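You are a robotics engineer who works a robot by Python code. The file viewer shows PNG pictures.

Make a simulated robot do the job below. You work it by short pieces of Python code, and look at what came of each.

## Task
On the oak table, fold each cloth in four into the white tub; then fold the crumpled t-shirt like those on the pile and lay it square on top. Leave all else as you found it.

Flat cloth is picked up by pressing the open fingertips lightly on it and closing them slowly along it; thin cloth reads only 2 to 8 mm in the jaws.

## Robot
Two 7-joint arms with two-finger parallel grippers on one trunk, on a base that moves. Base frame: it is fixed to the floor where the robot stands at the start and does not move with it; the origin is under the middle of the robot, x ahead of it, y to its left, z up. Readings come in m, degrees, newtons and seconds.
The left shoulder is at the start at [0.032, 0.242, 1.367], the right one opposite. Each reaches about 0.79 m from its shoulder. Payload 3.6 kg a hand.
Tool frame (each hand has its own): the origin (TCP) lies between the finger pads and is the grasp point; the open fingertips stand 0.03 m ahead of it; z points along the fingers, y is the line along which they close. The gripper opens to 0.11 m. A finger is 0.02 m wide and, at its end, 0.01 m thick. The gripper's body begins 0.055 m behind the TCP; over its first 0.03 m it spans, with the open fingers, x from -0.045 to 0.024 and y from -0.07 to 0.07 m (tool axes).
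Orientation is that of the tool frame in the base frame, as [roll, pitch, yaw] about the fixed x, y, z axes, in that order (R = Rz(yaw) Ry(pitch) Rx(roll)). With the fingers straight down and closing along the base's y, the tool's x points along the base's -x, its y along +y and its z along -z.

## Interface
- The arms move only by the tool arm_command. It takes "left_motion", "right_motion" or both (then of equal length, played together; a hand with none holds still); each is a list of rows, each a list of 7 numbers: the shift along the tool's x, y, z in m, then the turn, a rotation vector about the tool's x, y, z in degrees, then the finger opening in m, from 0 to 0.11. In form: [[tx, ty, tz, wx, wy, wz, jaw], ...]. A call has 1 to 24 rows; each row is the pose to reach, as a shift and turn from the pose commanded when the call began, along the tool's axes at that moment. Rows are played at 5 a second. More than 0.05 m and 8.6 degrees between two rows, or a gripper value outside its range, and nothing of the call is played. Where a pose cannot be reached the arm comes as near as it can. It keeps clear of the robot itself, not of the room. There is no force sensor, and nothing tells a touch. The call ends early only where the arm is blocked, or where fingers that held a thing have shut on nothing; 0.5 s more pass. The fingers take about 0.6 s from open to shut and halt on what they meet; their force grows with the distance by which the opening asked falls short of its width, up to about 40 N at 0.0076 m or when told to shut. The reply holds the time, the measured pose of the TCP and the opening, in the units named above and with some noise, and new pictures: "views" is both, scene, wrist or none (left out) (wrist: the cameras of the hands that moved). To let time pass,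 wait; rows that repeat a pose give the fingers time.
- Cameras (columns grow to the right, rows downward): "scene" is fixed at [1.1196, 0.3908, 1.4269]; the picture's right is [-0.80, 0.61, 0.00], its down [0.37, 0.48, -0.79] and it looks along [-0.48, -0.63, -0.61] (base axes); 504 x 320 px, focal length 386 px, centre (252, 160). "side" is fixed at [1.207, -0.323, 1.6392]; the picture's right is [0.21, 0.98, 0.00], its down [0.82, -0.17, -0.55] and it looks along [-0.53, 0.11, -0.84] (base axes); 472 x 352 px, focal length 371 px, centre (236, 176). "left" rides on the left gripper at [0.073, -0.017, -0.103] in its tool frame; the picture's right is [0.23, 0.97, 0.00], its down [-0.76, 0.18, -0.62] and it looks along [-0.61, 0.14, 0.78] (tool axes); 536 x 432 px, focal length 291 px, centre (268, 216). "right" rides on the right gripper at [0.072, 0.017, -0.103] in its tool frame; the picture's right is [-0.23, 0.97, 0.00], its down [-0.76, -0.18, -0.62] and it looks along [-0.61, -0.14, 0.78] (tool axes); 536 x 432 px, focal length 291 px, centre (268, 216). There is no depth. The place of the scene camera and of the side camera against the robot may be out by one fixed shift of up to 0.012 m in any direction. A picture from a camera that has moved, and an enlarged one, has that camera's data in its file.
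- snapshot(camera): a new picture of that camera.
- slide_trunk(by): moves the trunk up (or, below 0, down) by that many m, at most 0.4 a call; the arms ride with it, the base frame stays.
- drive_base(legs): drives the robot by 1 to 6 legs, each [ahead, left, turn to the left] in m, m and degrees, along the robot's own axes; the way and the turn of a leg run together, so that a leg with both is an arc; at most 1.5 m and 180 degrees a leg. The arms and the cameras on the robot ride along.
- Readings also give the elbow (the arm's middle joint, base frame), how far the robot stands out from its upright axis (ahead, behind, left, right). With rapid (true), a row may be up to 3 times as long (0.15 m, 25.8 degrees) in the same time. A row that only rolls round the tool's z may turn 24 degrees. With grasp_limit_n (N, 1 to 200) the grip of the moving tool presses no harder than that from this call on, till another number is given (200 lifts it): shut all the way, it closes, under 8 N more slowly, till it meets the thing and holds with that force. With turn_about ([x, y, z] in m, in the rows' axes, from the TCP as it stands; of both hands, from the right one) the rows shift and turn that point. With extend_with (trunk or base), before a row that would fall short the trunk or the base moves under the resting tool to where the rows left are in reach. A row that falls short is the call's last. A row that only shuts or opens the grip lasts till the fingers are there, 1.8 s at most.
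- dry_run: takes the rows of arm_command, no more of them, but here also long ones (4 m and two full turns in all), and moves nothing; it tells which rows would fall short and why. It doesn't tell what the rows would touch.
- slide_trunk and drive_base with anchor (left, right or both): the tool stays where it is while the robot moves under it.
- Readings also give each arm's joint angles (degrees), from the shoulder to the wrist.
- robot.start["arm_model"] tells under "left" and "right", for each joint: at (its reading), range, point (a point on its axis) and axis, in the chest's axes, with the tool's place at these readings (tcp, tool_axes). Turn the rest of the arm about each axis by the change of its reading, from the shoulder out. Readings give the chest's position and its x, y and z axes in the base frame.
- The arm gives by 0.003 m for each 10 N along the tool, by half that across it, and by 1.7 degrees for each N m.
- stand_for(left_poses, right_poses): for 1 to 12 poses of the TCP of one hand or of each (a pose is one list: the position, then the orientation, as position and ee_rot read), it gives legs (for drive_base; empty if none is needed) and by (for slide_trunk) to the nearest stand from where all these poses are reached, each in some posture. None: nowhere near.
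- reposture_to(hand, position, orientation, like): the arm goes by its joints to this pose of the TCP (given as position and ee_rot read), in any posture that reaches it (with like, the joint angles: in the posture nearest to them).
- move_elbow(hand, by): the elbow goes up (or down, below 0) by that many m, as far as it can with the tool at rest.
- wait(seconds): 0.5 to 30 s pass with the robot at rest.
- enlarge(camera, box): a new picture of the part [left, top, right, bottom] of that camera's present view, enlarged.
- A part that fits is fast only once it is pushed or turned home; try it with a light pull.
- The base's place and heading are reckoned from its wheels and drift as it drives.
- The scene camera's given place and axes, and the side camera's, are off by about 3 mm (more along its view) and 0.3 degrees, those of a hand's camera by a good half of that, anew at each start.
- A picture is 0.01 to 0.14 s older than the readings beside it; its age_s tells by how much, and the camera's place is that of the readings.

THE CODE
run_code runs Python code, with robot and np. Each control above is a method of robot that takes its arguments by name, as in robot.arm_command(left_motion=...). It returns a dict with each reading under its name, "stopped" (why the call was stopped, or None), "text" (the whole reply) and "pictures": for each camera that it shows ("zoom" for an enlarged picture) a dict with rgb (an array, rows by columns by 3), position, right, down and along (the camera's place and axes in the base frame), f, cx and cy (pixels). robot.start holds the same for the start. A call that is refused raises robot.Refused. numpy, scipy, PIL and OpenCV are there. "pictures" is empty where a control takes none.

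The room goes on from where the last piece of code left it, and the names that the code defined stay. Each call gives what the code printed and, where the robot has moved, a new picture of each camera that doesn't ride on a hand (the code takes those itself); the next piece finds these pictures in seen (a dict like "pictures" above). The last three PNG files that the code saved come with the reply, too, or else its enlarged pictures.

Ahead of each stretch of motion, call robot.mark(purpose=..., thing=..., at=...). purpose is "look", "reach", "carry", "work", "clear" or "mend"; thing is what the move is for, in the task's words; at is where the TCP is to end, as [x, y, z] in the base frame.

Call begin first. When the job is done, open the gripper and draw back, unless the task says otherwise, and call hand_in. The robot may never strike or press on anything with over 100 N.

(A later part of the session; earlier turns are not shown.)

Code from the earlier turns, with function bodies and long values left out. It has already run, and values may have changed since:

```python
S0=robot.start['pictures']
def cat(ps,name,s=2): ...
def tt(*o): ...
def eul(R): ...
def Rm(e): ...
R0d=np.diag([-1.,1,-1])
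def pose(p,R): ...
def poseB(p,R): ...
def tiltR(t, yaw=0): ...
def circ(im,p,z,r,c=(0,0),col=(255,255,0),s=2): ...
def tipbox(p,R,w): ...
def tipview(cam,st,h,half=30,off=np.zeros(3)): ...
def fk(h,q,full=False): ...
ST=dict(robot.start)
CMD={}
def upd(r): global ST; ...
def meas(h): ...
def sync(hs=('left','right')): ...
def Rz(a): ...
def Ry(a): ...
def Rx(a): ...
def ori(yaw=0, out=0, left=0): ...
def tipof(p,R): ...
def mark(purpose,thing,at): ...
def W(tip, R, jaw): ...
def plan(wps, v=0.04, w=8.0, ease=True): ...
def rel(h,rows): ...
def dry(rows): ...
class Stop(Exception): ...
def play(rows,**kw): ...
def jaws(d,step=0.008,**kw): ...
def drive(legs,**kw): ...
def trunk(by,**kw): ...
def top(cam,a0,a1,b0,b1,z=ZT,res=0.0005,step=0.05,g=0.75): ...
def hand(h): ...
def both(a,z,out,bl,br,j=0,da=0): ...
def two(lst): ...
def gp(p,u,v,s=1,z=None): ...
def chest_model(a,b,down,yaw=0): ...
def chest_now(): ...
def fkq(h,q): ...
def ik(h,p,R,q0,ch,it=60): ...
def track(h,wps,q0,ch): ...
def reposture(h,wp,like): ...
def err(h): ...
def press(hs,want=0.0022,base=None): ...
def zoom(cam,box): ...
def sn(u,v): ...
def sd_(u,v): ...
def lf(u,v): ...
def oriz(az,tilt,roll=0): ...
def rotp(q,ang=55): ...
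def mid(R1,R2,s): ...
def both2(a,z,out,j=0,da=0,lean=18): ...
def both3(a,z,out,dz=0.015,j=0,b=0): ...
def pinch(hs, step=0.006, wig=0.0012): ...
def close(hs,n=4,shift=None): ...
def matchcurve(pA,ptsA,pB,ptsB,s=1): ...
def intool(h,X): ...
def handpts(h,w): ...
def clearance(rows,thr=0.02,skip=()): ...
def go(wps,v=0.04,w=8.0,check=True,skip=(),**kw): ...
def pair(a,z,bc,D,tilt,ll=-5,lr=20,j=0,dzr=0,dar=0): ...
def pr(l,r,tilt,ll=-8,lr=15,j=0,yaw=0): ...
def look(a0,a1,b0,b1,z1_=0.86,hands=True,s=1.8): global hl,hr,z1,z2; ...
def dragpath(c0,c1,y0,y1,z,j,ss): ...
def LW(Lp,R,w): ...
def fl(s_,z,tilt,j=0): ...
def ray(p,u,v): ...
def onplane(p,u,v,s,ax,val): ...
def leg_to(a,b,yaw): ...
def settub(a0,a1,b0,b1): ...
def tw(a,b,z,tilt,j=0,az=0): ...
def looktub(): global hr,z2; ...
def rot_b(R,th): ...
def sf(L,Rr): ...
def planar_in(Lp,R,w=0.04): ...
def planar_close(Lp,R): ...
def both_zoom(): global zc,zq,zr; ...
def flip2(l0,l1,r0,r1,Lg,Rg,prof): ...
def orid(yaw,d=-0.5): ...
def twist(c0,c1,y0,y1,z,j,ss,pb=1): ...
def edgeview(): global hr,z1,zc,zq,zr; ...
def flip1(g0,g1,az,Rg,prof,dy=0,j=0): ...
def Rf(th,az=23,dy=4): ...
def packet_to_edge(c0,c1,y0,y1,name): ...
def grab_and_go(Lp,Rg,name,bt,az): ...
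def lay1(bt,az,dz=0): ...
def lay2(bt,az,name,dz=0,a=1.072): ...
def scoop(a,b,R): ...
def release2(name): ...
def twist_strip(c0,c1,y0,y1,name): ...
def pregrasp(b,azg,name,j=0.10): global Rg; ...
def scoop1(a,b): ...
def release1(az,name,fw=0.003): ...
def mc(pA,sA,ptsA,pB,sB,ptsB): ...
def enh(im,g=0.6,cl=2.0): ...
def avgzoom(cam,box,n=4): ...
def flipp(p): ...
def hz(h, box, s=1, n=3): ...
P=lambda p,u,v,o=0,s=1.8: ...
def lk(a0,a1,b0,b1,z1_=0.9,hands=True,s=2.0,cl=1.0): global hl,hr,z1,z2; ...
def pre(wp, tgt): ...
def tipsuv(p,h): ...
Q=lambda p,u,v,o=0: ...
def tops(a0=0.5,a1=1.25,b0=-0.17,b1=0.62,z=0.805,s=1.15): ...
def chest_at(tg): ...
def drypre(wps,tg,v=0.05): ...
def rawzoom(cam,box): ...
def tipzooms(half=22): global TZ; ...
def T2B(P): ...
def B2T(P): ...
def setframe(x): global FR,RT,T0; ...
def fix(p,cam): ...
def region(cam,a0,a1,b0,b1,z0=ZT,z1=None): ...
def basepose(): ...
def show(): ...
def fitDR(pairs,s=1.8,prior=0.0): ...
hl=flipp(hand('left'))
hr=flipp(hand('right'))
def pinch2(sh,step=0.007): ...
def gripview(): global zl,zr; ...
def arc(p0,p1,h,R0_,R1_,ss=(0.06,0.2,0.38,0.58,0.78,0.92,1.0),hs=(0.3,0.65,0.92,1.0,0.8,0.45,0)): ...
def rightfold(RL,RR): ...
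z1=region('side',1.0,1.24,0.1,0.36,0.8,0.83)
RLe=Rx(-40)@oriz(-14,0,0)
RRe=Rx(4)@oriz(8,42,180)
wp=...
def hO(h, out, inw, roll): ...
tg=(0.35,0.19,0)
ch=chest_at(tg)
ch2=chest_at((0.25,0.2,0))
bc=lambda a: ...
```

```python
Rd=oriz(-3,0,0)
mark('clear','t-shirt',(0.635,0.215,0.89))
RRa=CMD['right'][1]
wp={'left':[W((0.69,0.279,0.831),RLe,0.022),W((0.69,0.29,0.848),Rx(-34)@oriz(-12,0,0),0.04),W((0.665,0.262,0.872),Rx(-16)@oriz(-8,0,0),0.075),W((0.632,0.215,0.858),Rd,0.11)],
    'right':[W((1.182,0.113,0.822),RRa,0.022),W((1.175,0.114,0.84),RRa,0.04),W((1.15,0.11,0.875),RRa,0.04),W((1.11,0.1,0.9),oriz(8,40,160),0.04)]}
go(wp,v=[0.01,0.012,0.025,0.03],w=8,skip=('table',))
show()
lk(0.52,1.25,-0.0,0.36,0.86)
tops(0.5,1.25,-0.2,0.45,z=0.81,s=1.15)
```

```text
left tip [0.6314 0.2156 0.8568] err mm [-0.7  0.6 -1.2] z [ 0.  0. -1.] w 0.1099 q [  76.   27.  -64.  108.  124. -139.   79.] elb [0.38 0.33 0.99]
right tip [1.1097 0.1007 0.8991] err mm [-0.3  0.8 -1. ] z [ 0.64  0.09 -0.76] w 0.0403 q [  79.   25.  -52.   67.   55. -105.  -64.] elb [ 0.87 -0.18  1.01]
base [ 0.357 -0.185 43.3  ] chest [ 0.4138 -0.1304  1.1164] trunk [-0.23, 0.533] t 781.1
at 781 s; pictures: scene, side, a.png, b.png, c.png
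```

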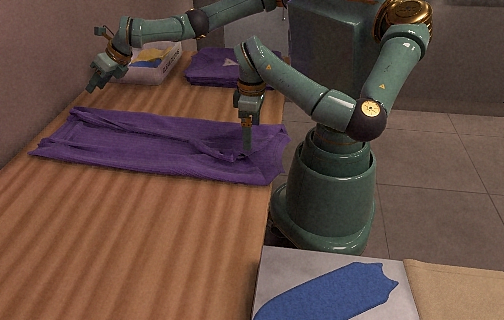

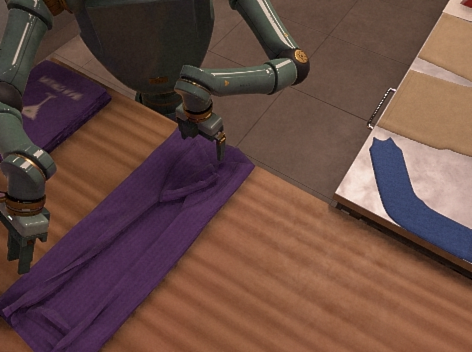

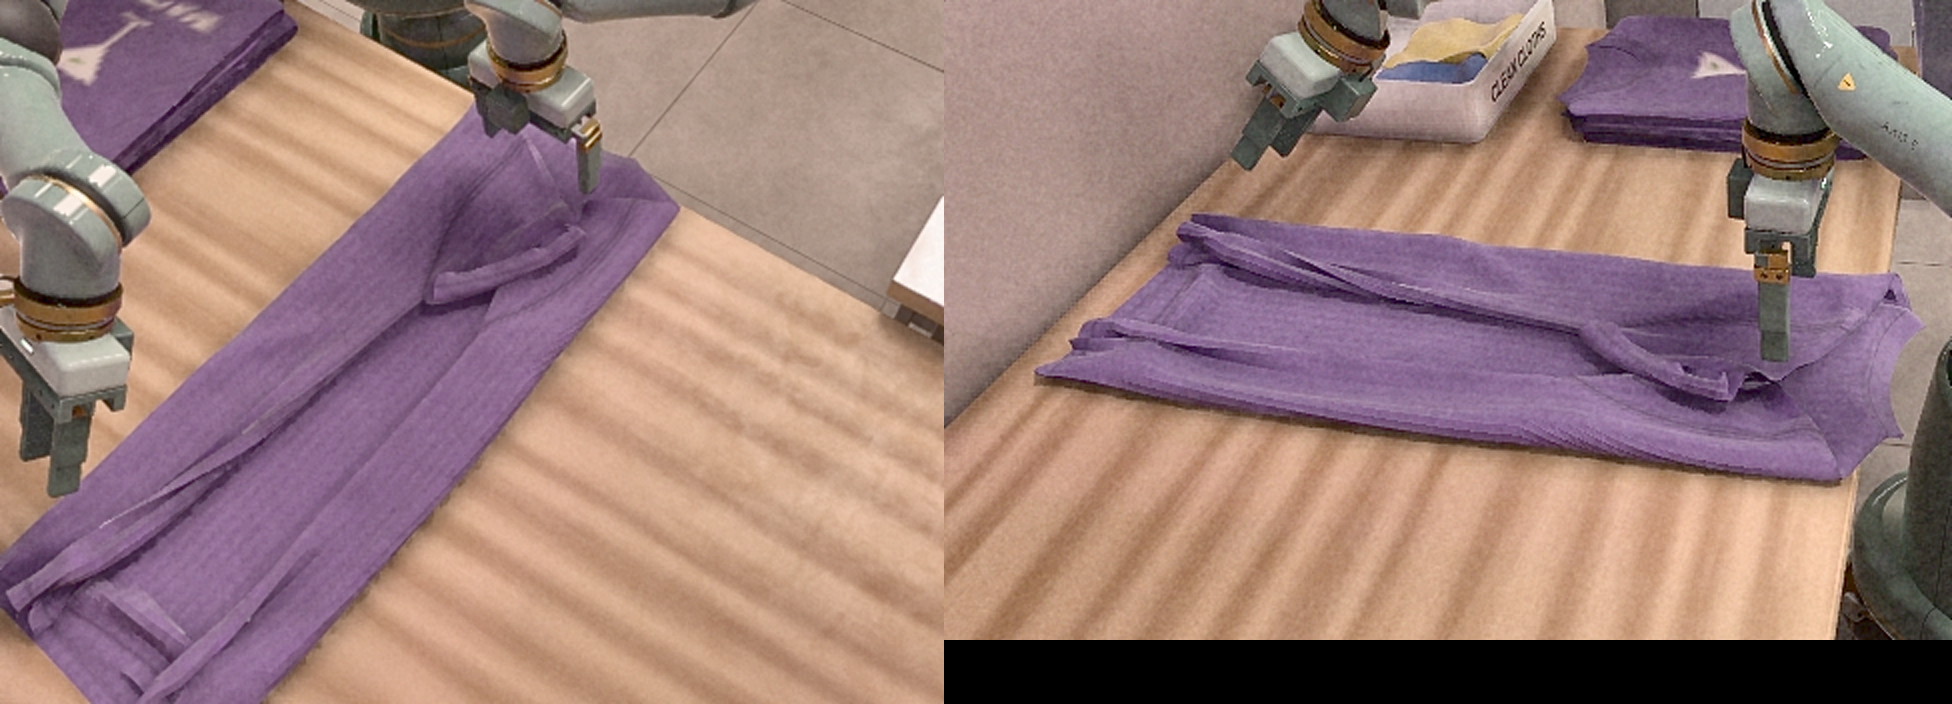

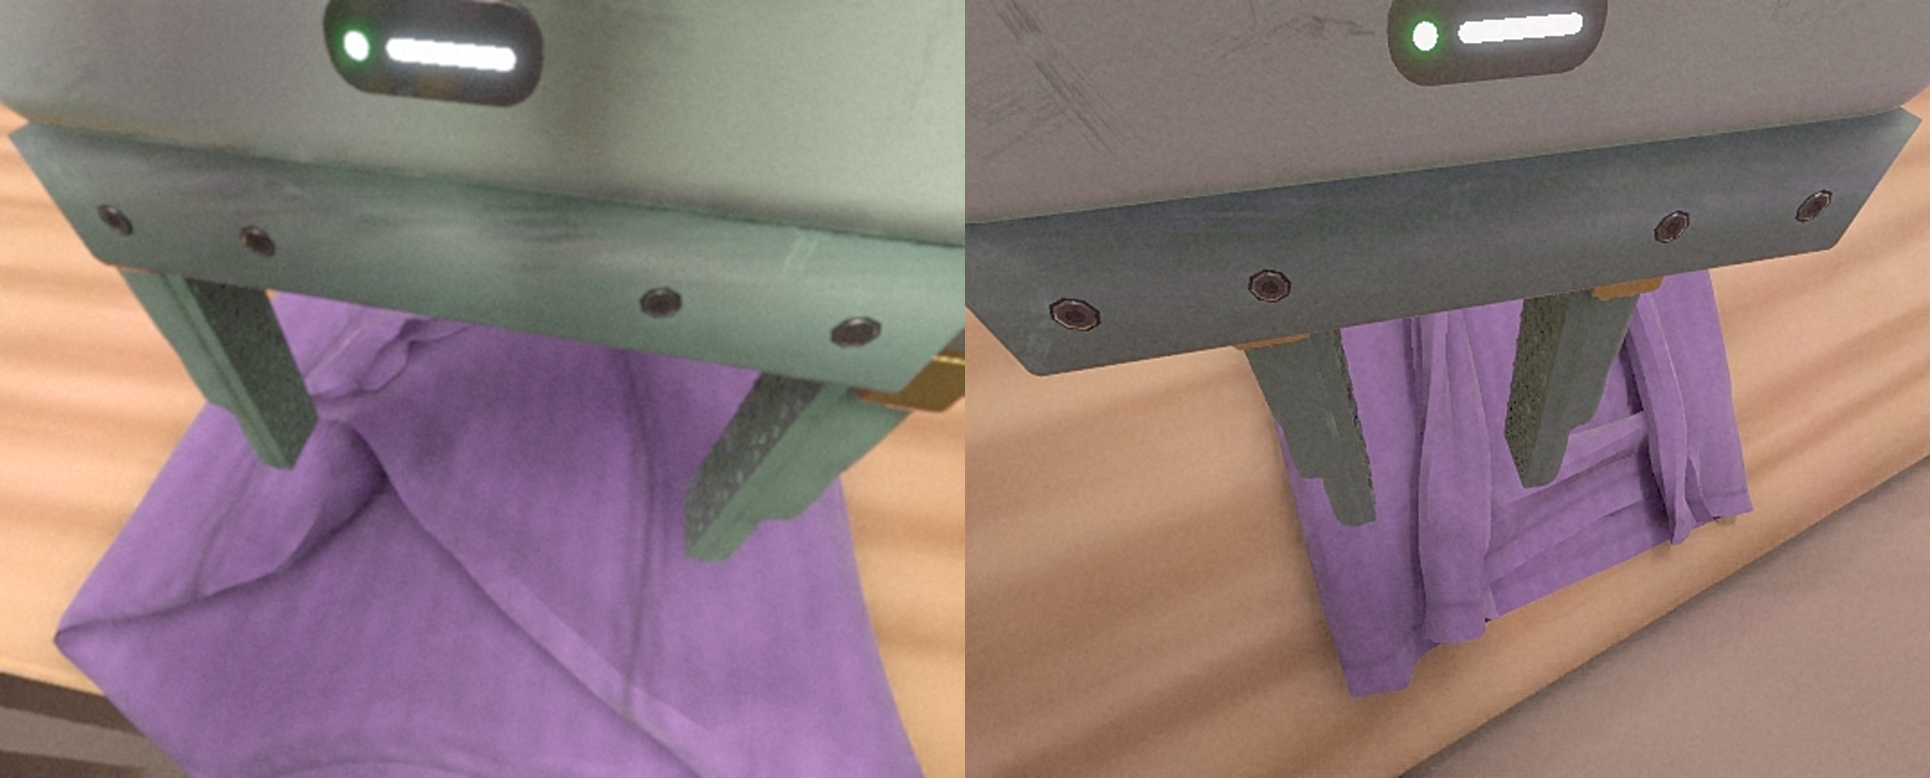

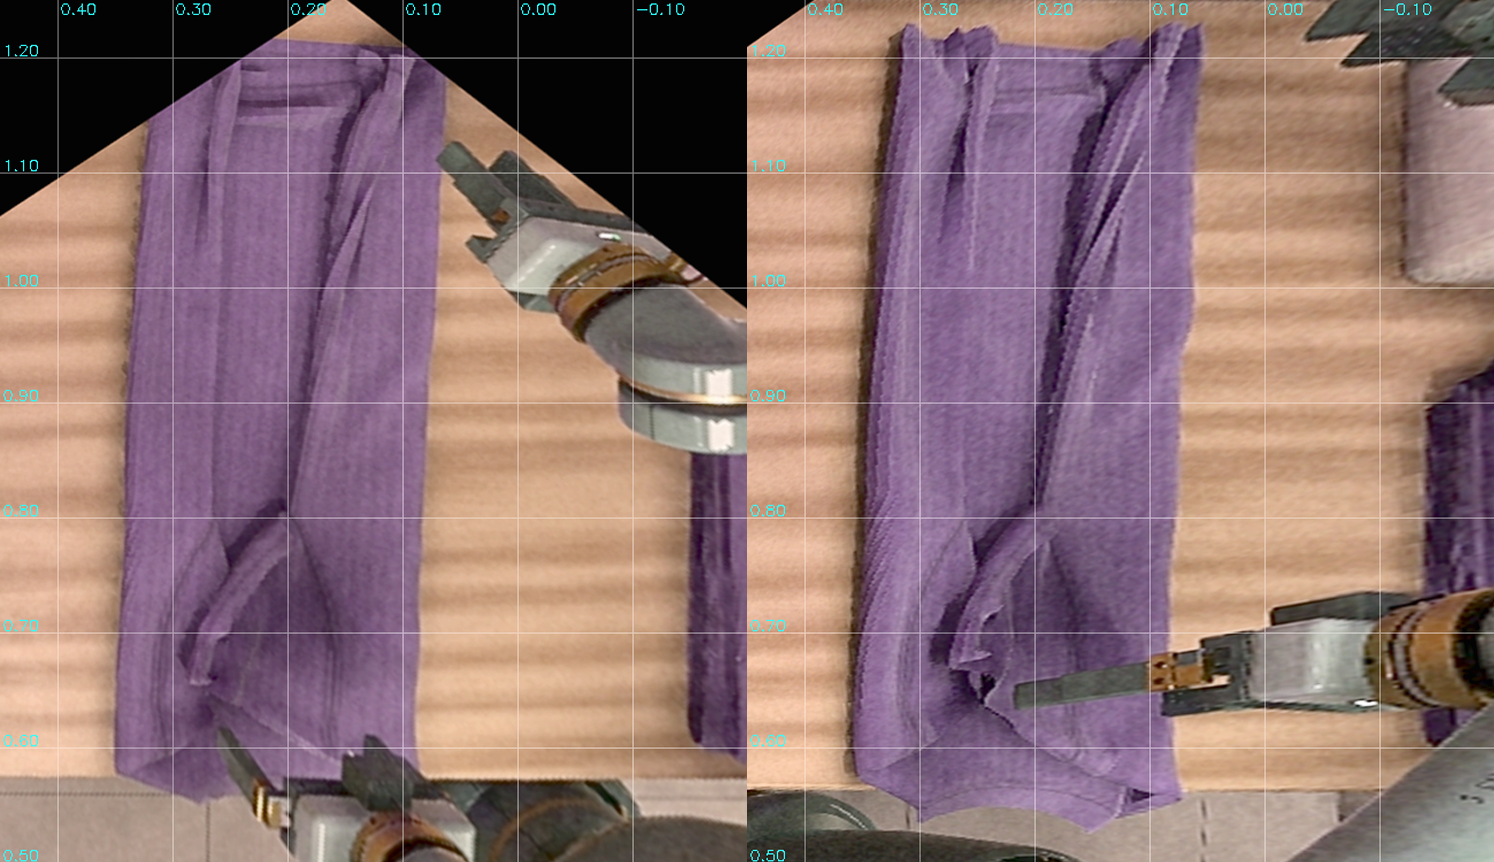

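```python
lk(0.55,0.85,0.12,0.33,0.83,hands=False,cl=2.0)
z3=region('side',1.0,1.22,0.05,0.32,0.8,0.83);z4=region('scene',1.0,1.23,0.05,0.32,0.8,0.83)
cat([enh(z3['rgb'],0.55,2),enh(z4['rgb'],0.6,2)],'b.png',2)
```

```text
at 781 s; pictures: a.png, b.png
```

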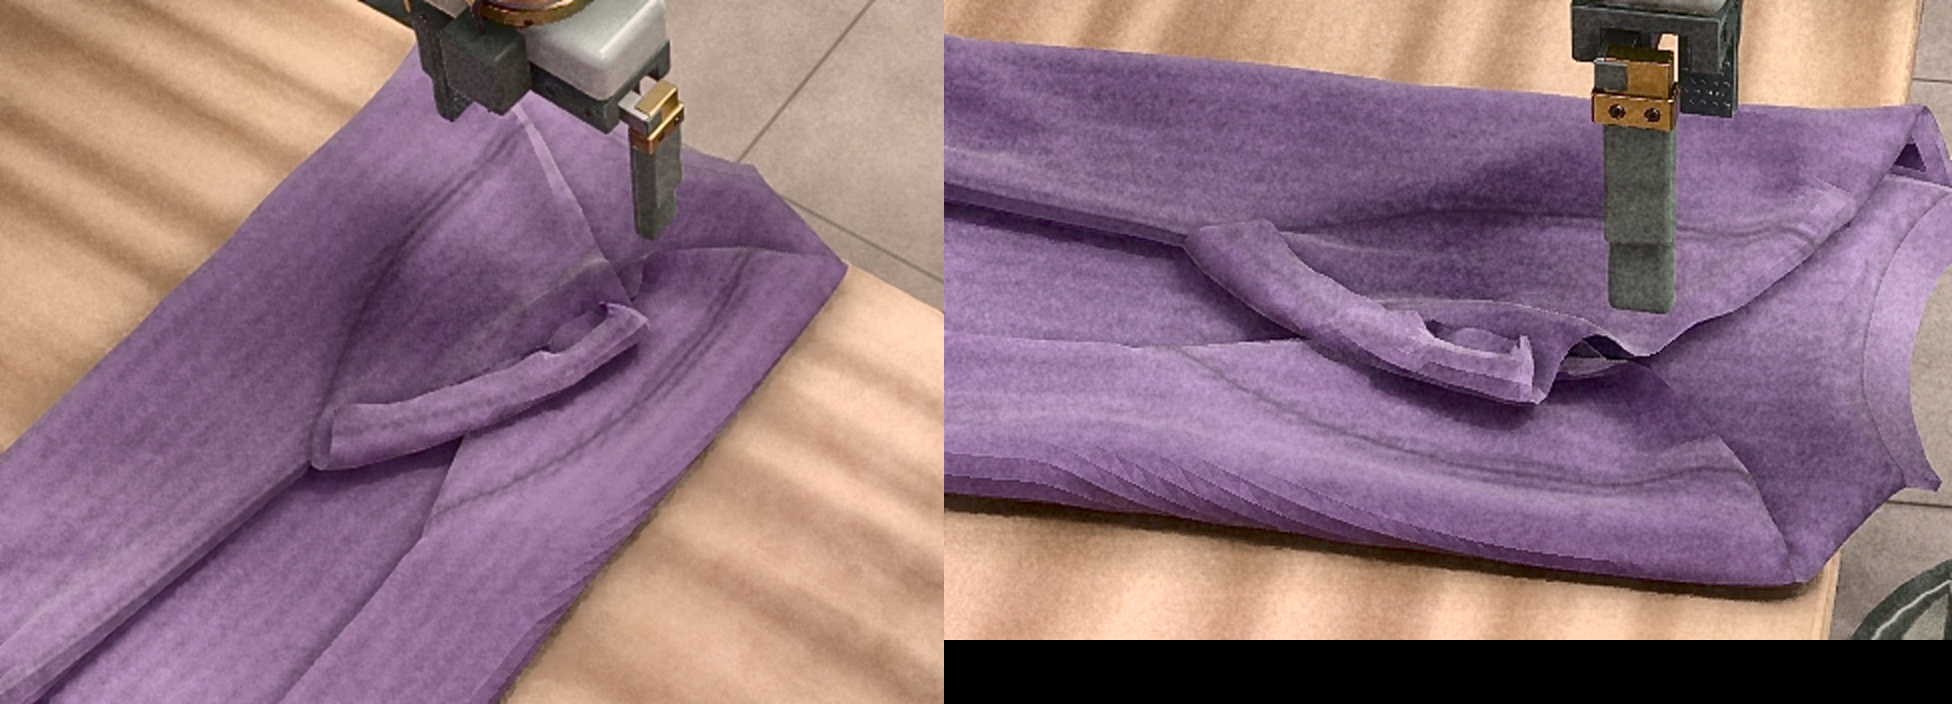

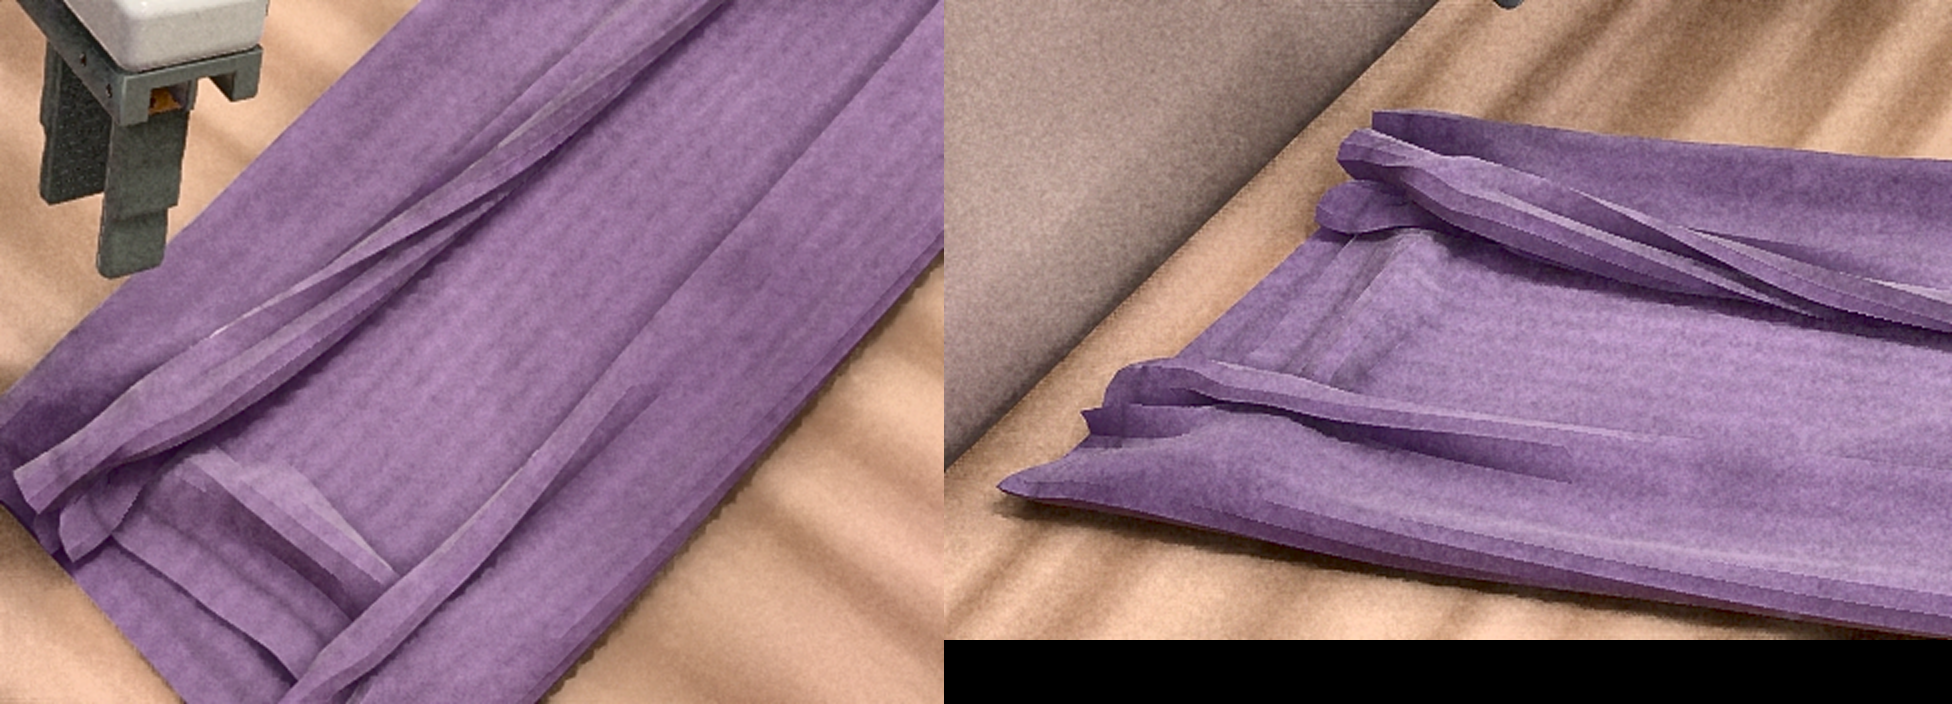

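```python
mark('work','t-shirt',(0.584,0.214,0.835))
go({'left':[W((0.624,0.213,0.805),Rd,0.11)]},v=0.02,skip=('table',))
press(['left'],0.0022)
z=tipof(*CMD['left'])[2]
go({'left':[W((0.584,0.214,z),Rd,0.11)]},v=0.01,skip=('table',))
show()
lk(0.48,1.25,-0.0,0.36,0.86)
tops(0.47,1.25,-0.1,0.45,z=0.81,s=1.15)
```

```text
press {'left': (np.float64(0.8019), np.float64(1.9))}
left tip [0.585  0.2146 0.8036] err mm [0.7 0.5 1.7] z [ 0.01  0.   -1.  ] w 0.1099 q [  64.   33.  -62.  116.  113. -136.   76.] elb [0.32 0.32 0.95]
right tip [1.1105 0.1006 0.8989] err mm [ 0.5  0.6 -1.1] z [ 0.64  0.09 -0.77] w 0.0403 q [  79.   25.  -52.   67.   55. -105.  -65.] elb [ 0.87 -0.18  1.01]
base [ 0.357 -0.185 43.3  ] chest [ 0.4135 -0.1308  1.1169] trunk [-0.23, 0.533] t 784.5
at 785 s; pictures: scene, side, a.png, b.png, c.png
```

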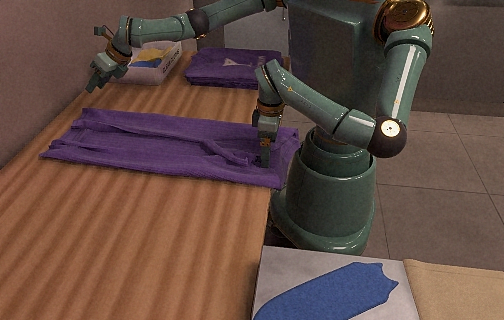

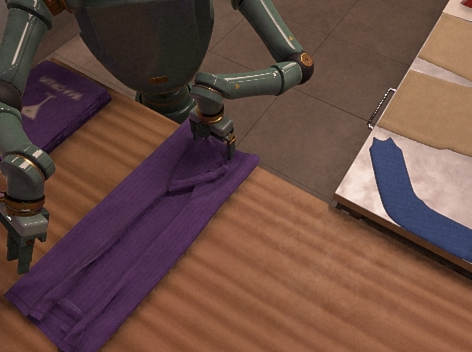

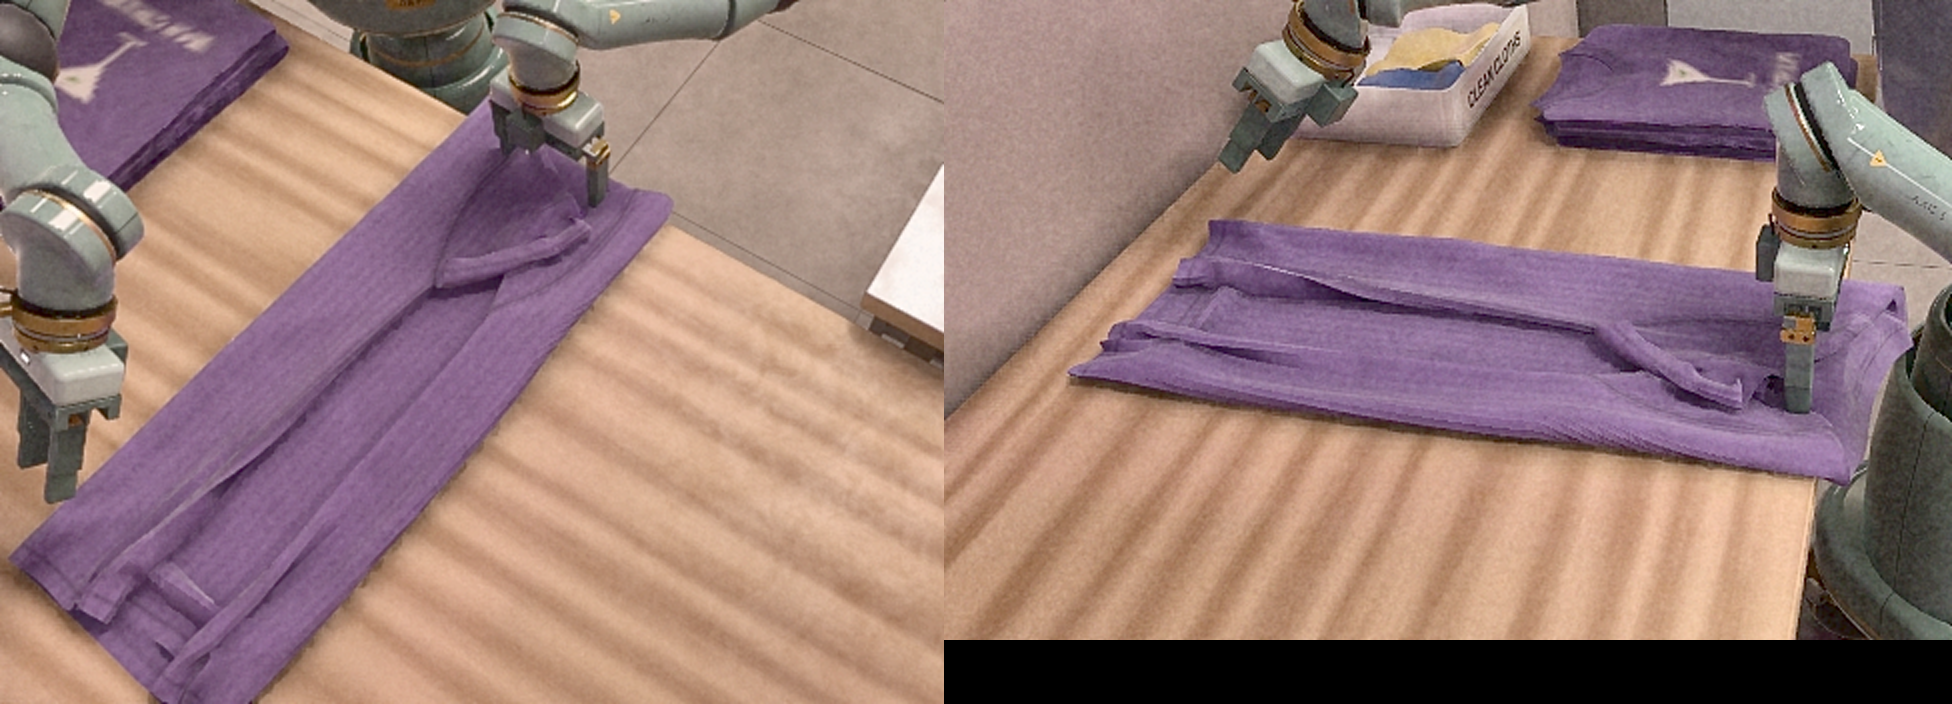

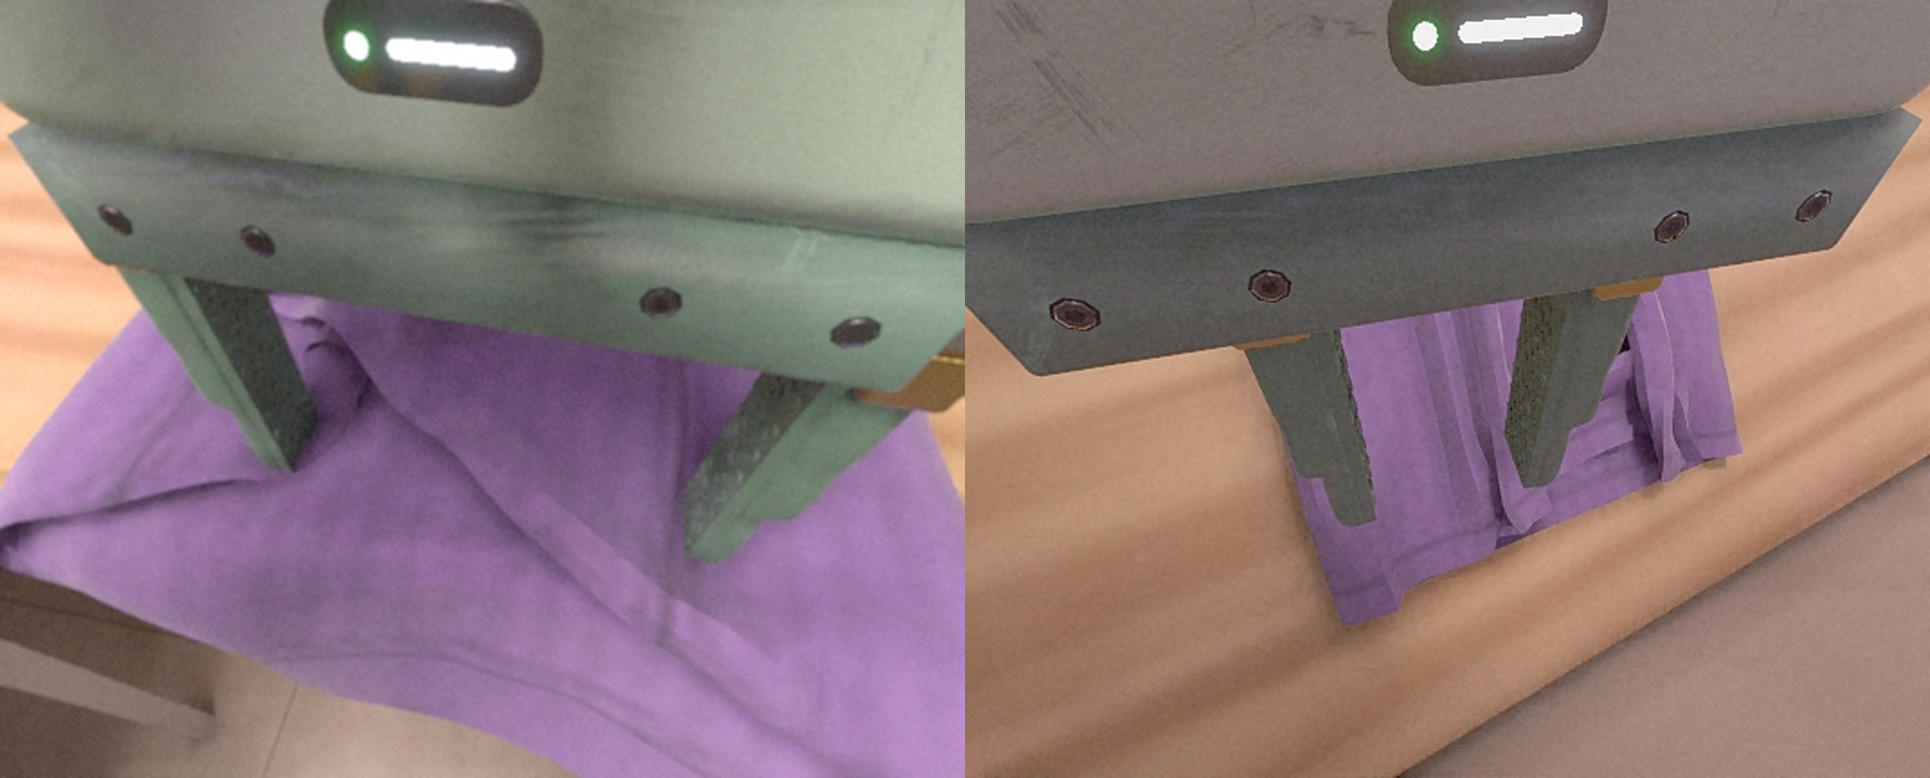

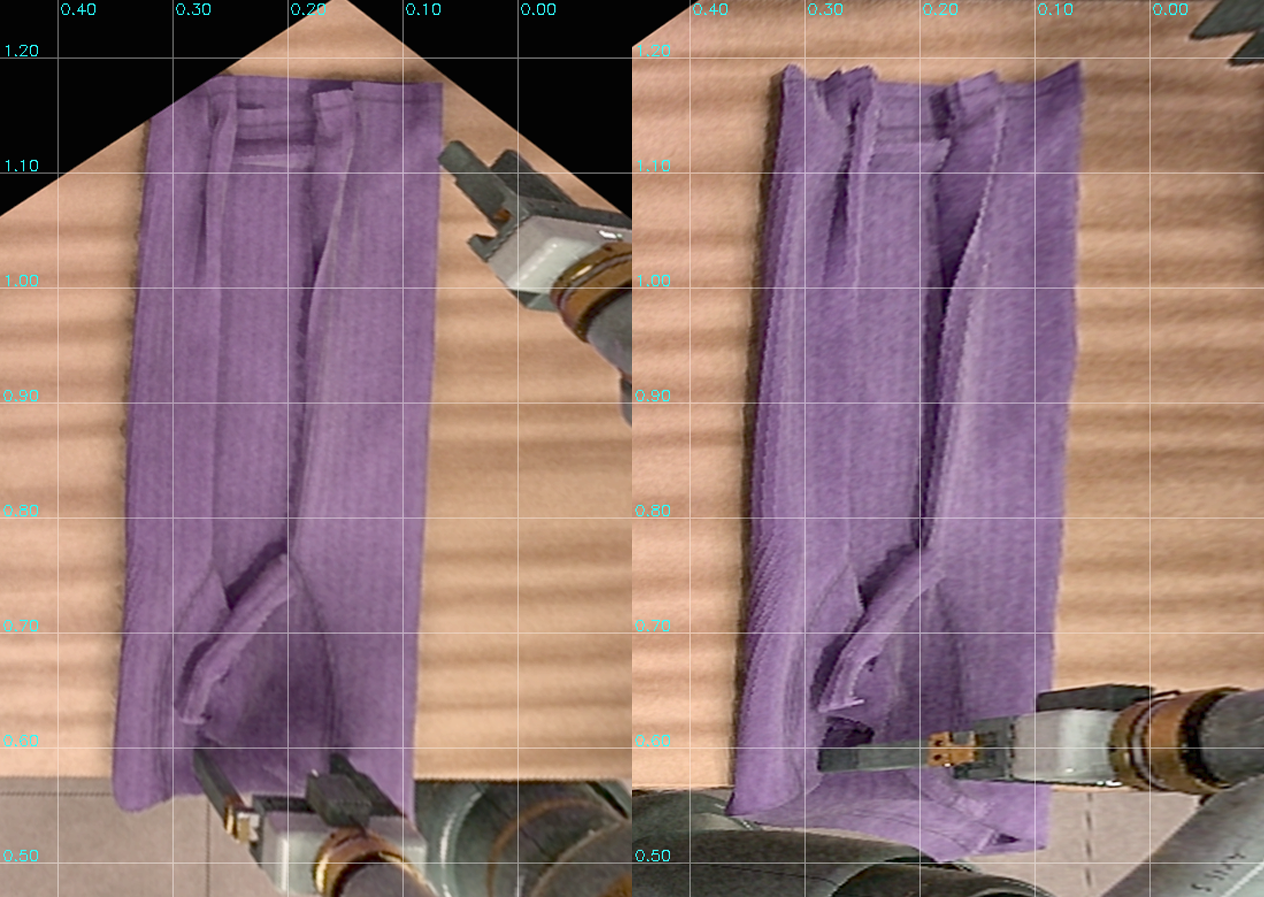

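```python
tg=(0.357,0.19,-1.5);ch=chest_at(tg);ch2=chest_at((0.257,0.195,-1.5));print(ch[0])
def sim(h,s,seq1,seq2,tg=tg,ch2=ch2):
    q0=ST[h+'_joint angles']
    wps=[W((a,b,z),hO(h,o,i,r),0) for (a,b,z),o,i,r in seq1]
    p0=pre(wps[0],tg);path=plan({h:[p0]},0.04,8)[h]
    q=np.array(q0,float)
    for p,R,j in path: q,e,el=ik(h,p,R,q,chest_now())
    print(h,'start',np.round(tipof(*p0[:2]),3),np.round(q),round(e,4))
    for p,R,j in wps:
        q,e,el=ik(h,p,R,q,chest_at(tg));X=handpts(h,0)@R.T+p;print('  ',np.round(tipof(p,R),3),np.round(q),'err %.3f'%e,'elb',np.round(el,2),'low %.3f'%X[:,2].min())
    for (a,b,z),o,i,r in seq2:
        p,R,j=W((a,b,z),hO(h,o,i,r),0)
        q,e,el=ik(h,p,R,q,ch2);X=handpts(h,0)@R.T+p;print('  ',np.round(tipof(p,R),3),np.round(q),'err %.3f'%e,'elb',np.round(el,2),'low %.3f'%X[:,2].min(),'amin %.3f'%X[:,0].min())
for h,s,b0,b1,a0 in (('right',1,0.088,0.118,1.15),('left',-1,0.298,0.328,1.16)):
    B=lambda a:b0+(b1-b0)*(1.155-a)/0.59
    s1=[((a0-0.02,b0,0.88),38,8,190),((a0,b0,0.805),39,8,190),((1.09,B(1.09),0.875),36,20,215),((1.01,B(1.01),0.955),32,30,245),((0.91,B(0.91),1.05),28,35,270)]
    s2=[((0.81,B(0.81),1.05),28,35,270),((0.72,B(0.72),0.97),20,35,290),((0.64,B(0.64),0.9),10,32,310),((0.565,b1,0.835),0,28,330)]
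    sim(h,s,s1,s2)
```

```text
[0.4357 0.1887 1.1169]
right start [0.977 0.287 0.88 ] [ 74.  -1. -30.  53.  43. -85.  39.] 0.0
   [1.13  0.088 0.88 ] [ 74.  -1. -30.  53.  43. -85.  39.] err 0.000 elb [ 0.73 -0.04  0.98] low 0.909
   [1.15  0.088 0.805] [ 76.  -4. -35.  33.  37. -62.  29.] err 0.000 elb [ 0.74 -0.02  0.99] low 0.831
   [1.09  0.091 0.875] [ 67.   6. -30.  69.  57. -90.  18.] err 0.000 elb [ 0.72 -0.08  0.95] low 0.899
   [1.01  0.095 0.955] [  66.   14.  -28.   92.   82. -111.    9.] err 0.000 elb [ 0.71 -0.12  0.95] low 0.974
   [0.91 0.1  1.05] [  73.   22.  -28.  111.  111. -127.   14.] err 0.000 elb [ 0.72 -0.16  0.99] low 1.069
   [0.81  0.106 1.05 ] [  73.   22.  -28.  111.  111. -127.   14.] err 0.000 elb [ 0.62 -0.16  0.99] low 1.069 amin 0.660
   [0.72 0.11 0.97] [  57.   26.  -28.  129.  113. -128.    3.] err 0.000 elb [ 0.56 -0.18  0.93] low 0.995 amin 0.588
   [0.64  0.114 0.9  ] [  43.   28.  -30.  139.  113. -132.  -11.] err 0.000 elb [ 0.51 -0.18  0.88] low 0.932 amin 0.539
   [0.565 0.118 0.835] [  30.   27.  -35.  144.  110. -136.  -28.] err 0.001 elb [ 0.45 -0.18  0.85] low 0.876 amin 0.488
left start [0.836 0.443 0.88 ] [ 76.   8. -41.  56.  52. -83.  44.] 0.0001
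   [1.14  0.298 0.88 ] [ 76.   8. -41.  56.  52. -83.  44.] err 0.000 elb [0.75 0.45 0.99] low 0.909
   [1.16  0.298 0.805] [ 76.   3. -44.  37.  46. -62.  34.] err 0.000 elb [0.75 0.42 0.99] low 0.831
   [1.09  0.301 0.875] [ 69.  18. -41.  74.  66. -85.  24.] err 0.000 elb [0.73 0.5  0.96] low 0.899
   [1.01  0.305 0.955] [ 69.  30. -38.  96.  89. -99.  10.] err 0.000 elb [0.71 0.56 0.98] low 0.974
   [0.91 0.31 1.05] [  77.   40.  -35.  114.  113. -111.    7.] err 0.000 elb [0.7  0.61 1.03] low 1.069
   [0.81  0.316 1.05 ] [  77.   40.  -35.  114.  113. -111.    7.] err 0.000 elb [0.6  0.61 1.03] low 1.069 amin 0.660
   [0.72 0.32 0.97] [  58.   47.  -30.  132.  113. -107.   -9.] err 0.000 elb [0.54 0.65 0.98] low 0.995 amin 0.588
   [0.64  0.324 0.9  ] [  42.   51.  -28.  143.  110. -106.  -26.] err 0.000 elb [0.49 0.66 0.94] low 0.932 amin 0.539
   [0.565 0.328 0.835] [  28.   50.  -30.  144.  107. -109.  -48.] err 0.019 elb [0.45 0.66 0.92] low 0.876 amin 0.488
at 785 s; pictures: none, as the robot has not moved
```

```python
def chest_up(tg,dz,da):
    c,R=chest_at(tg);return (c+np.array([da,0,dz]),R)
print(np.round(chest_now()[1],3))
for ab,dz,da in ((0.207,0,0),(0.207,0.1,-0.02),(0.24,0.1,-0.02)):
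  ch2=chest_up((ab,0.2,-1.5),dz,da);print('==',ab,dz)
  for h,s,b0,b1,a0,q in (('right',1,0.088,0.118,1.15,[73,22,-28,111,111,-127,14]),('left',-1,0.298,0.328,1.16,[77,40,-35,114,113,-111,7])):
    B=lambda a:b0+(b1-b0)*(1.155-a)/0.59
    s2=[((0.81,B(0.81),1.05),28,35,270),((0.72,B(0.72),0.97),20,35,290),((0.64,B(0.64),0.9),10,32,310),((0.565,b1,0.835),0,28,330)]
    wps=[W((a,b,z),hO(h,o,i,r),0) for (a,b,z),o,i,r in s2]
    Rs=oriz(24*s,64,90*s)
    wps+=[W((0.52,b1,0.86),mid(wps[-1][1],Rs,0.5),0),W((0.5,b1,0.80),Rs,0),LW((0.555,b1,0.773),Rs,0.05)]
    for p,R,j in wps:
        q,e,el=ik(h,p,R,q,ch2);X=handpts(h,0)@R.T+p
        print('  ',h,np.round(tipof(p,R),3),np.round(q),'err %.3f'%e,'elb',np.round(el,2),'low %.3f'%X[:,2].min(),'amin %.3f'%X[:,0].min())
```

```text
[[ 0.711 -0.686  0.159]
 [ 0.669  0.728  0.149]
 [-0.218  0.     0.976]]
== 0.207 0
   right [0.81  0.106 1.05 ] [  75.   17.  -25.   98.  106. -127.    4.] err 0.000 elb [ 0.58 -0.13  1.  ] low 1.069 amin 0.660
   right [0.72 0.11 0.97] [  59.   22.  -25.  118.  111. -129.   -6.] err 0.000 elb [ 0.53 -0.15  0.93] low 0.995 amin 0.588
   right [0.64  0.114 0.9  ] [  46.   24.  -28.  129.  113. -133.  -19.] err 0.000 elb [ 0.48 -0.16  0.89] low 0.932 amin 0.539
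   right [0.565 0.118 0.835] [  34.   25.  -31.  135.  112. -137.  -33.] err 0.000 elb [ 0.42 -0.16  0.85] low 0.876 amin 0.488
   right [0.52  0.118 0.86 ] [ 55.  50. -75. 144.  52. -75. -25.] err 0.079 elb [ 0.45 -0.27  0.95] low 0.872 amin 0.345
   right [0.5   0.118 0.8  ] [ 11.  46. -84. 144. -33. -80.   2.] err 0.009 elb [ 0.29 -0.25  0.87] low 0.774 amin 0.250
   right [0.565 0.122 0.795] [ 20.  44. -76. 142. -17. -78.  -3.] err 0.000 elb [ 0.33 -0.24  0.87] low 0.770 amin 0.315
   left [0.81  0.316 1.05 ] [  79.   33.  -35.  102.  110. -111.   -0.] err 0.000 elb [0.57 0.59 1.03] low 1.069 amin 0.660
   left [0.72 0.32 0.97] [  62.   41.  -31.  121.  111. -109.  -14.] err 0.000 elb [0.52 0.63 0.97] low 0.995 amin 0.588
   left [0.64  0.324 0.9  ] [  47.   45.  -30.  132.  111. -109.  -30.] err 0.000 elb [0.47 0.65 0.94] low 0.932 amin 0.539
   left [0.565 0.328 0.835] [  34.   47.  -31.  139.  108. -111.  -48.] err 0.000 elb [0.42 0.65 0.91] low 0.876 amin 0.488
   left [0.52  0.328 0.86 ] [ -3.  26.  -2. 144.  81. -99. -73.] err 0.091 elb [0.27 0.58 0.83] low 0.872 amin 0.345
   left [0.5   0.328 0.8  ] [ -53.  -11.   -4.  144.   62.  -34. -152.] err 0.020 elb [0.04 0.39 0.96] low 0.774 amin 0.250
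   left [0.565 0.324 0.795] [ -37.  -22.    1.  144.   53.  -56. -136.] err 0.006 elb [0.11 0.33 0.9 ] low 0.770 amin 0.315
== 0.207 0.1
   right [0.81  0.106 1.05 ] [  60.   11.  -19.   96.   89. -120.  -13.] err 0.000 elb [ 0.52 -0.1   1.02] low 1.069 amin 0.660
   right [0.72 0.11 0.97] [  43.   15.  -20.  111.   92. -122.  -28.] err 0.000 elb [ 0.46 -0.12  0.97] low 0.995 amin 0.588
   right [0.64  0.114 0.9  ] [  31.   17.  -23.  119.   92. -123.  -45.] err 0.000 elb [ 0.4  -0.13  0.93] low 0.932 amin 0.539
   right [0.565 0.118 0.835] [  20.   19.  -27.  121.   89. -124.  -64.] err 0.000 elb [ 0.34 -0.13  0.92] low 0.876 amin 0.488
   right [0.52  0.118 0.86 ] [-14.  12. -20. 144.  46. -90. -83.] err 0.000 elb [ 0.17 -0.1   0.93] low 0.872 amin 0.345
   right [0.5   0.118 0.8  ] [ -36.    5.  -20.  125.   11.  -16. -107.] err 0.000 elb [ 0.06 -0.06  0.99] low 0.774 amin 0.250
   right [0.565 0.122 0.795] [ -24.    3.  -19.  121.   15.  -25. -104.] err 0.000 elb [ 0.11 -0.04  0.95] low 0.770 amin 0.315
   left [0.81  0.316 1.05 ] [  64.   30.  -31.  100.   95. -103.  -13.] err 0.000 elb [0.53 0.58 1.06] low 1.069 amin 0.660
   left [0.72 0.32 0.97] [  46.   36.  -29.  115.   96. -100.  -31.] err 0.000 elb [0.46 0.61 1.01] low 0.995 amin 0.588
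   left [0.64  0.324 0.9  ] [  33.   40.  -30.  122.   94. -100.  -49.] err 0.000 elb [0.41 0.63 0.99] low 0.932 amin 0.539
   left [0.565 0.328 0.835] [  23.   42.  -33.  125.   91. -100.  -69.] err 0.000 elb [0.36 0.63 0.98] low 0.876 amin 0.488
   left [0.52  0.328 0.86 ] [-15.  38. -18. 144.  47. -69. -73.] err 0.010 elb [0.21 0.63 0.98] low 0.872 amin 0.345
   left [0.5   0.328 0.8  ] [-39.  14. -15. 127.   4. -12. -91.] err 0.000 elb [0.07 0.52 1.  ] low 0.774 amin 0.250
   left [0.565 0.324 0.795] [-26.  14. -16. 123.   9. -22. -87.] err 0.000 elb [0.12 0.51 0.96] low 0.770 amin 0.315
== 0.24 0.1
   right [0.81  0.106 1.05 ] [  57.   14.  -21.  105.   92. -122.   -7.] err 0.000 elb [ 0.54 -0.12  1.01] low 1.069 amin 0.660
   right [0.72 0.11 0.97] [  40.   18.  -21.  119.   93. -122.  -23.] err 0.000 elb [ 0.47 -0.13  0.96] low 0.995 amin 0.588
   right [0.64  0.114 0.9  ] [  27.   20.  -24.  126.   92. -123.  -42.] err 0.000 elb [ 0.41 -0.14  0.93] low 0.932 amin 0.539
   right [0.565 0.118 0.835] [  15.   21.  -28.  127.   87. -123.  -62.] err 0.000 elb [ 0.35 -0.14  0.92] low 0.876 amin 0.488
   right [0.52  0.118 0.86 ] [-15.  24. -27. 144.  38. -77. -76.] err 0.015 elb [ 0.19 -0.16  0.94] low 0.872 amin 0.345
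   right [0.5   0.118 0.8  ] [-41.   9. -23. 126.  -8. -10. -91.] err 0.000 elb [ 0.08 -0.08  1.01] low 0.774 amin 0.250
   right [0.565 0.122 0.795] [-28.   9. -24. 123.  -2. -21. -86.] err 0.000 elb [ 0.13 -0.07  0.96] low 0.770 amin 0.315
   left [0.81  0.316 1.05 ] [  61.   34.  -32.  109.   97. -103.   -8.] err 0.000 elb [0.55 0.59 1.05] low 1.069 amin 0.660
   left [0.72 0.32 0.97] [ 43.  40. -29. 123.  95. -99. -27.] err 0.000 elb [0.48 0.63 1.01] low 0.995 amin 0.588
   left [0.64  0.324 0.9  ] [ 29.  44. -30. 129.  92. -97. -47.] err 0.000 elb [0.42 0.64 0.99] low 0.932 amin 0.539
   left [0.565 0.328 0.835] [ 18.  45. -34. 131.  87. -97. -67.] err 0.000 elb [0.38 0.65 0.98] low 0.876 amin 0.488
   left [0.52  0.328 0.86 ] [-23.  38. -17. 144.  43. -61. -79.] err 0.025 elb [0.21 0.63 0.99] low 0.872 amin 0.345
   left [0.5   0.328 0.8  ] [-45.  14. -15. 128.   4.  -6. -97.] err 0.000 elb [0.08 0.51 1.03] low 0.774 amin 0.250
   left [0.565 0.324 0.795] [-33.  13. -16. 125.   9. -17. -93.] err 0.000 elb [0.13 0.51 0.98] low 0.770 amin 0.315
at 785 s; pictures: none, as the robot has not moved
```

```python
HL=hO('left',38,8,190);HR=hO('right',38,8,190)
hov={'left':W((1.135,0.298,0.885),HL,0.044),'right':W((1.125,0.088,0.885),HR,0.044)}
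pl,pr=pre(hov['left'],tg),pre(hov['right'],tg)
R1=CMD['right'][1];Rm=Rz(30)@oriz(0,39,90)
wp={'left':[W((0.586,0.215,0.85),Rd,0.11),W((0.68,0.31,0.895),mid(Rd,pl[1],0.45),0.08),pl],
    'right':[W((1.095,0.12,0.905),mid(R1,Rm,0.3),0.042),W((1.04,0.2,0.915),Rm,0.044),pr]}
rows=plan(wp,0.04,8.4);print(len(rows['left']),clearance(rows,skip=('table',)),dry(rows))
for h in wp: track(h,wp[h],ST[h+'_joint angles'],chest_now())
```

```text
16 {} every row is in reach
   [0.586 0.215 0.85 ] [  73.   34.  -64.  117.  124. -138.   81.] err 0.000 elb [0.34 0.34 0.99]
   [0.68  0.31  0.895] [  70.   27.  -47.  102.  102. -133.   72.] err 0.000 elb [0.36 0.32 0.97]
   [0.833 0.44  0.885] [ 74.   7. -37.  58.  50. -86.  44.] err 0.000 elb [0.46 0.27 0.99]
   [1.095 0.12  0.905] [  78.   22.  -48.   67.   56. -105.  -51.] err 0.000 elb [ 0.86 -0.17  1.01]
   [1.04  0.2   0.915] [  76.   12.  -42.   65.   50. -101.  -17.] err 0.000 elb [ 0.83 -0.13  1.  ]
   [0.974 0.283 0.885] [ 72.  -2. -27.  56.  41. -88.  39.] err 0.000 elb [ 0.78 -0.08  0.98]
at 785 s; pictures: scene, side
```

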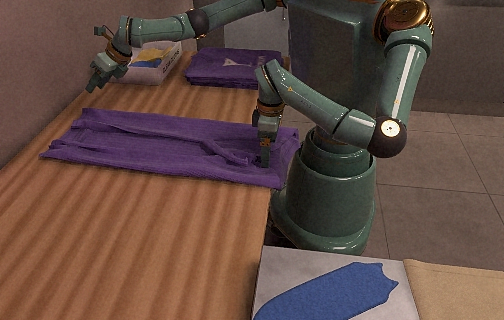

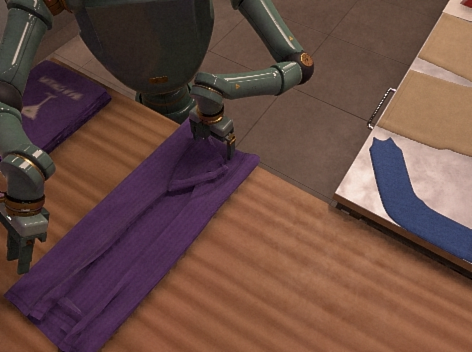

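```python
lk(0.33,0.62,-0.3,0.12,1.0,hands=False)
print(tt(P(fix(S0['side'],'side'),160,79,0,1),P(fix(S0['scene'],'scene'),331,103,0,1)))
```

```text
(array([ 0.4132, -0.1287,  0.7713]), array([0.0117, 0.0117]))
at 785 s; pictures: a.png
```

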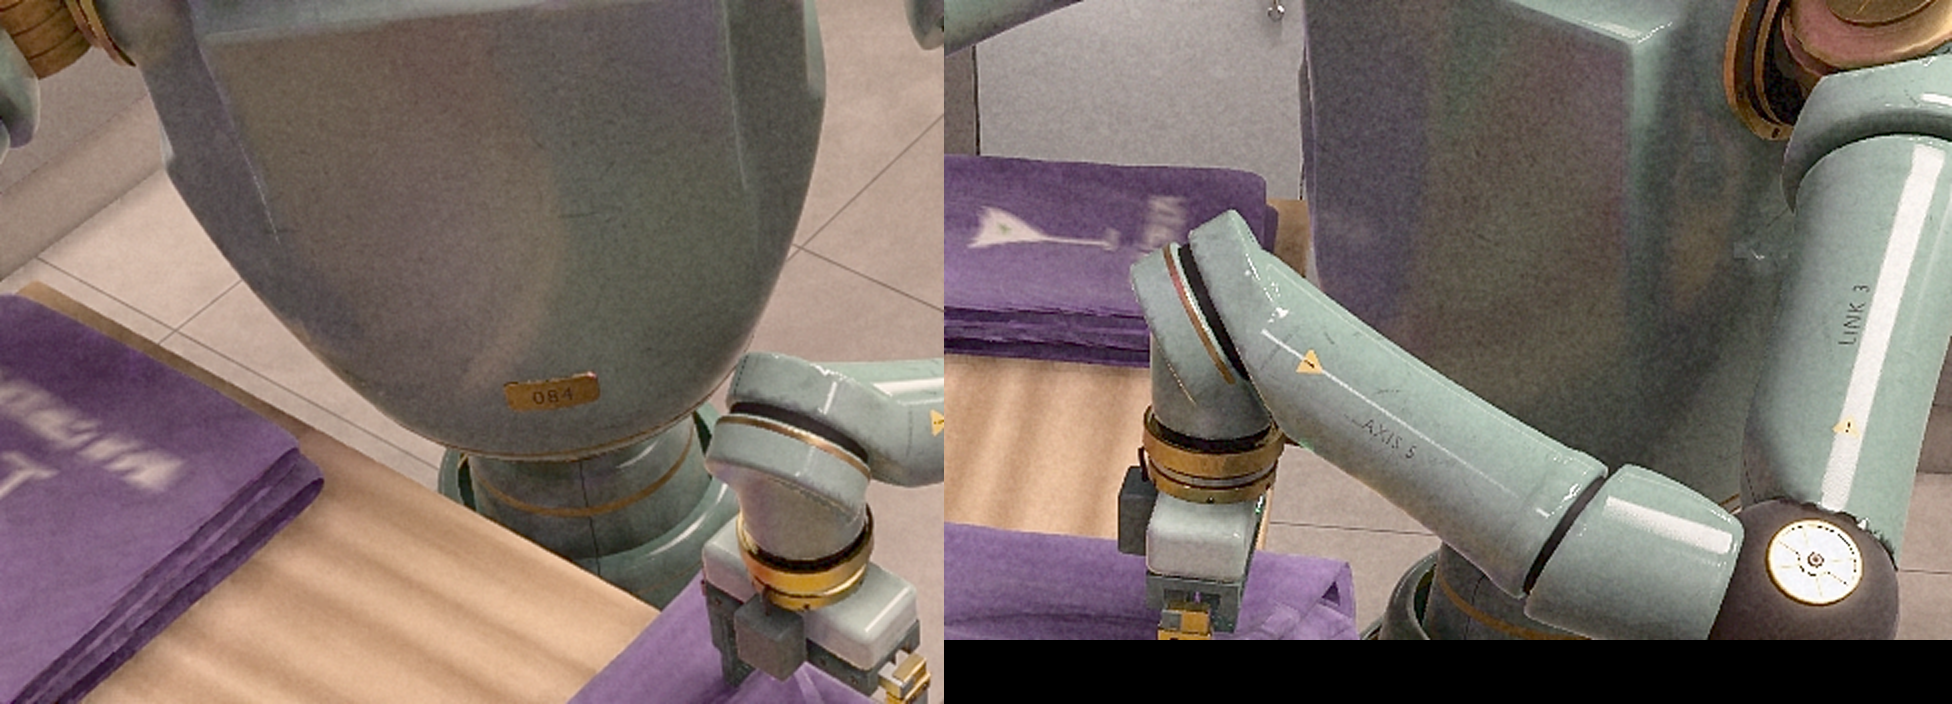

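```python
def sag(p,u,v):
    o,d=ray(p,u,v);o2=B2T(o);d2=B2T(o+d)-o2;a,b,y=basepose();f=np.array([np.cos(np.radians(y)),np.sin(np.radians(y)),0]);n=np.array([-f[1],f[0],0]);t=((np.array([a,b,0])-o2)@n)/(d2@n);X=o2+t*d2;return round((X-np.array([a,b,0]))@f,3),round(X[2],3)
for u,v in ((552,392),(520,300),(490,150),(470,20)): print(sag(z1,u/2,v/2))
```

```text
(np.float64(0.15), np.float64(0.814))
(np.float64(0.216), np.float64(0.943))
(np.float64(0.187), np.float64(1.02))
(np.float64(0.129), np.float64(1.061))
at 785 s; pictures: none, as the robot has not moved
```

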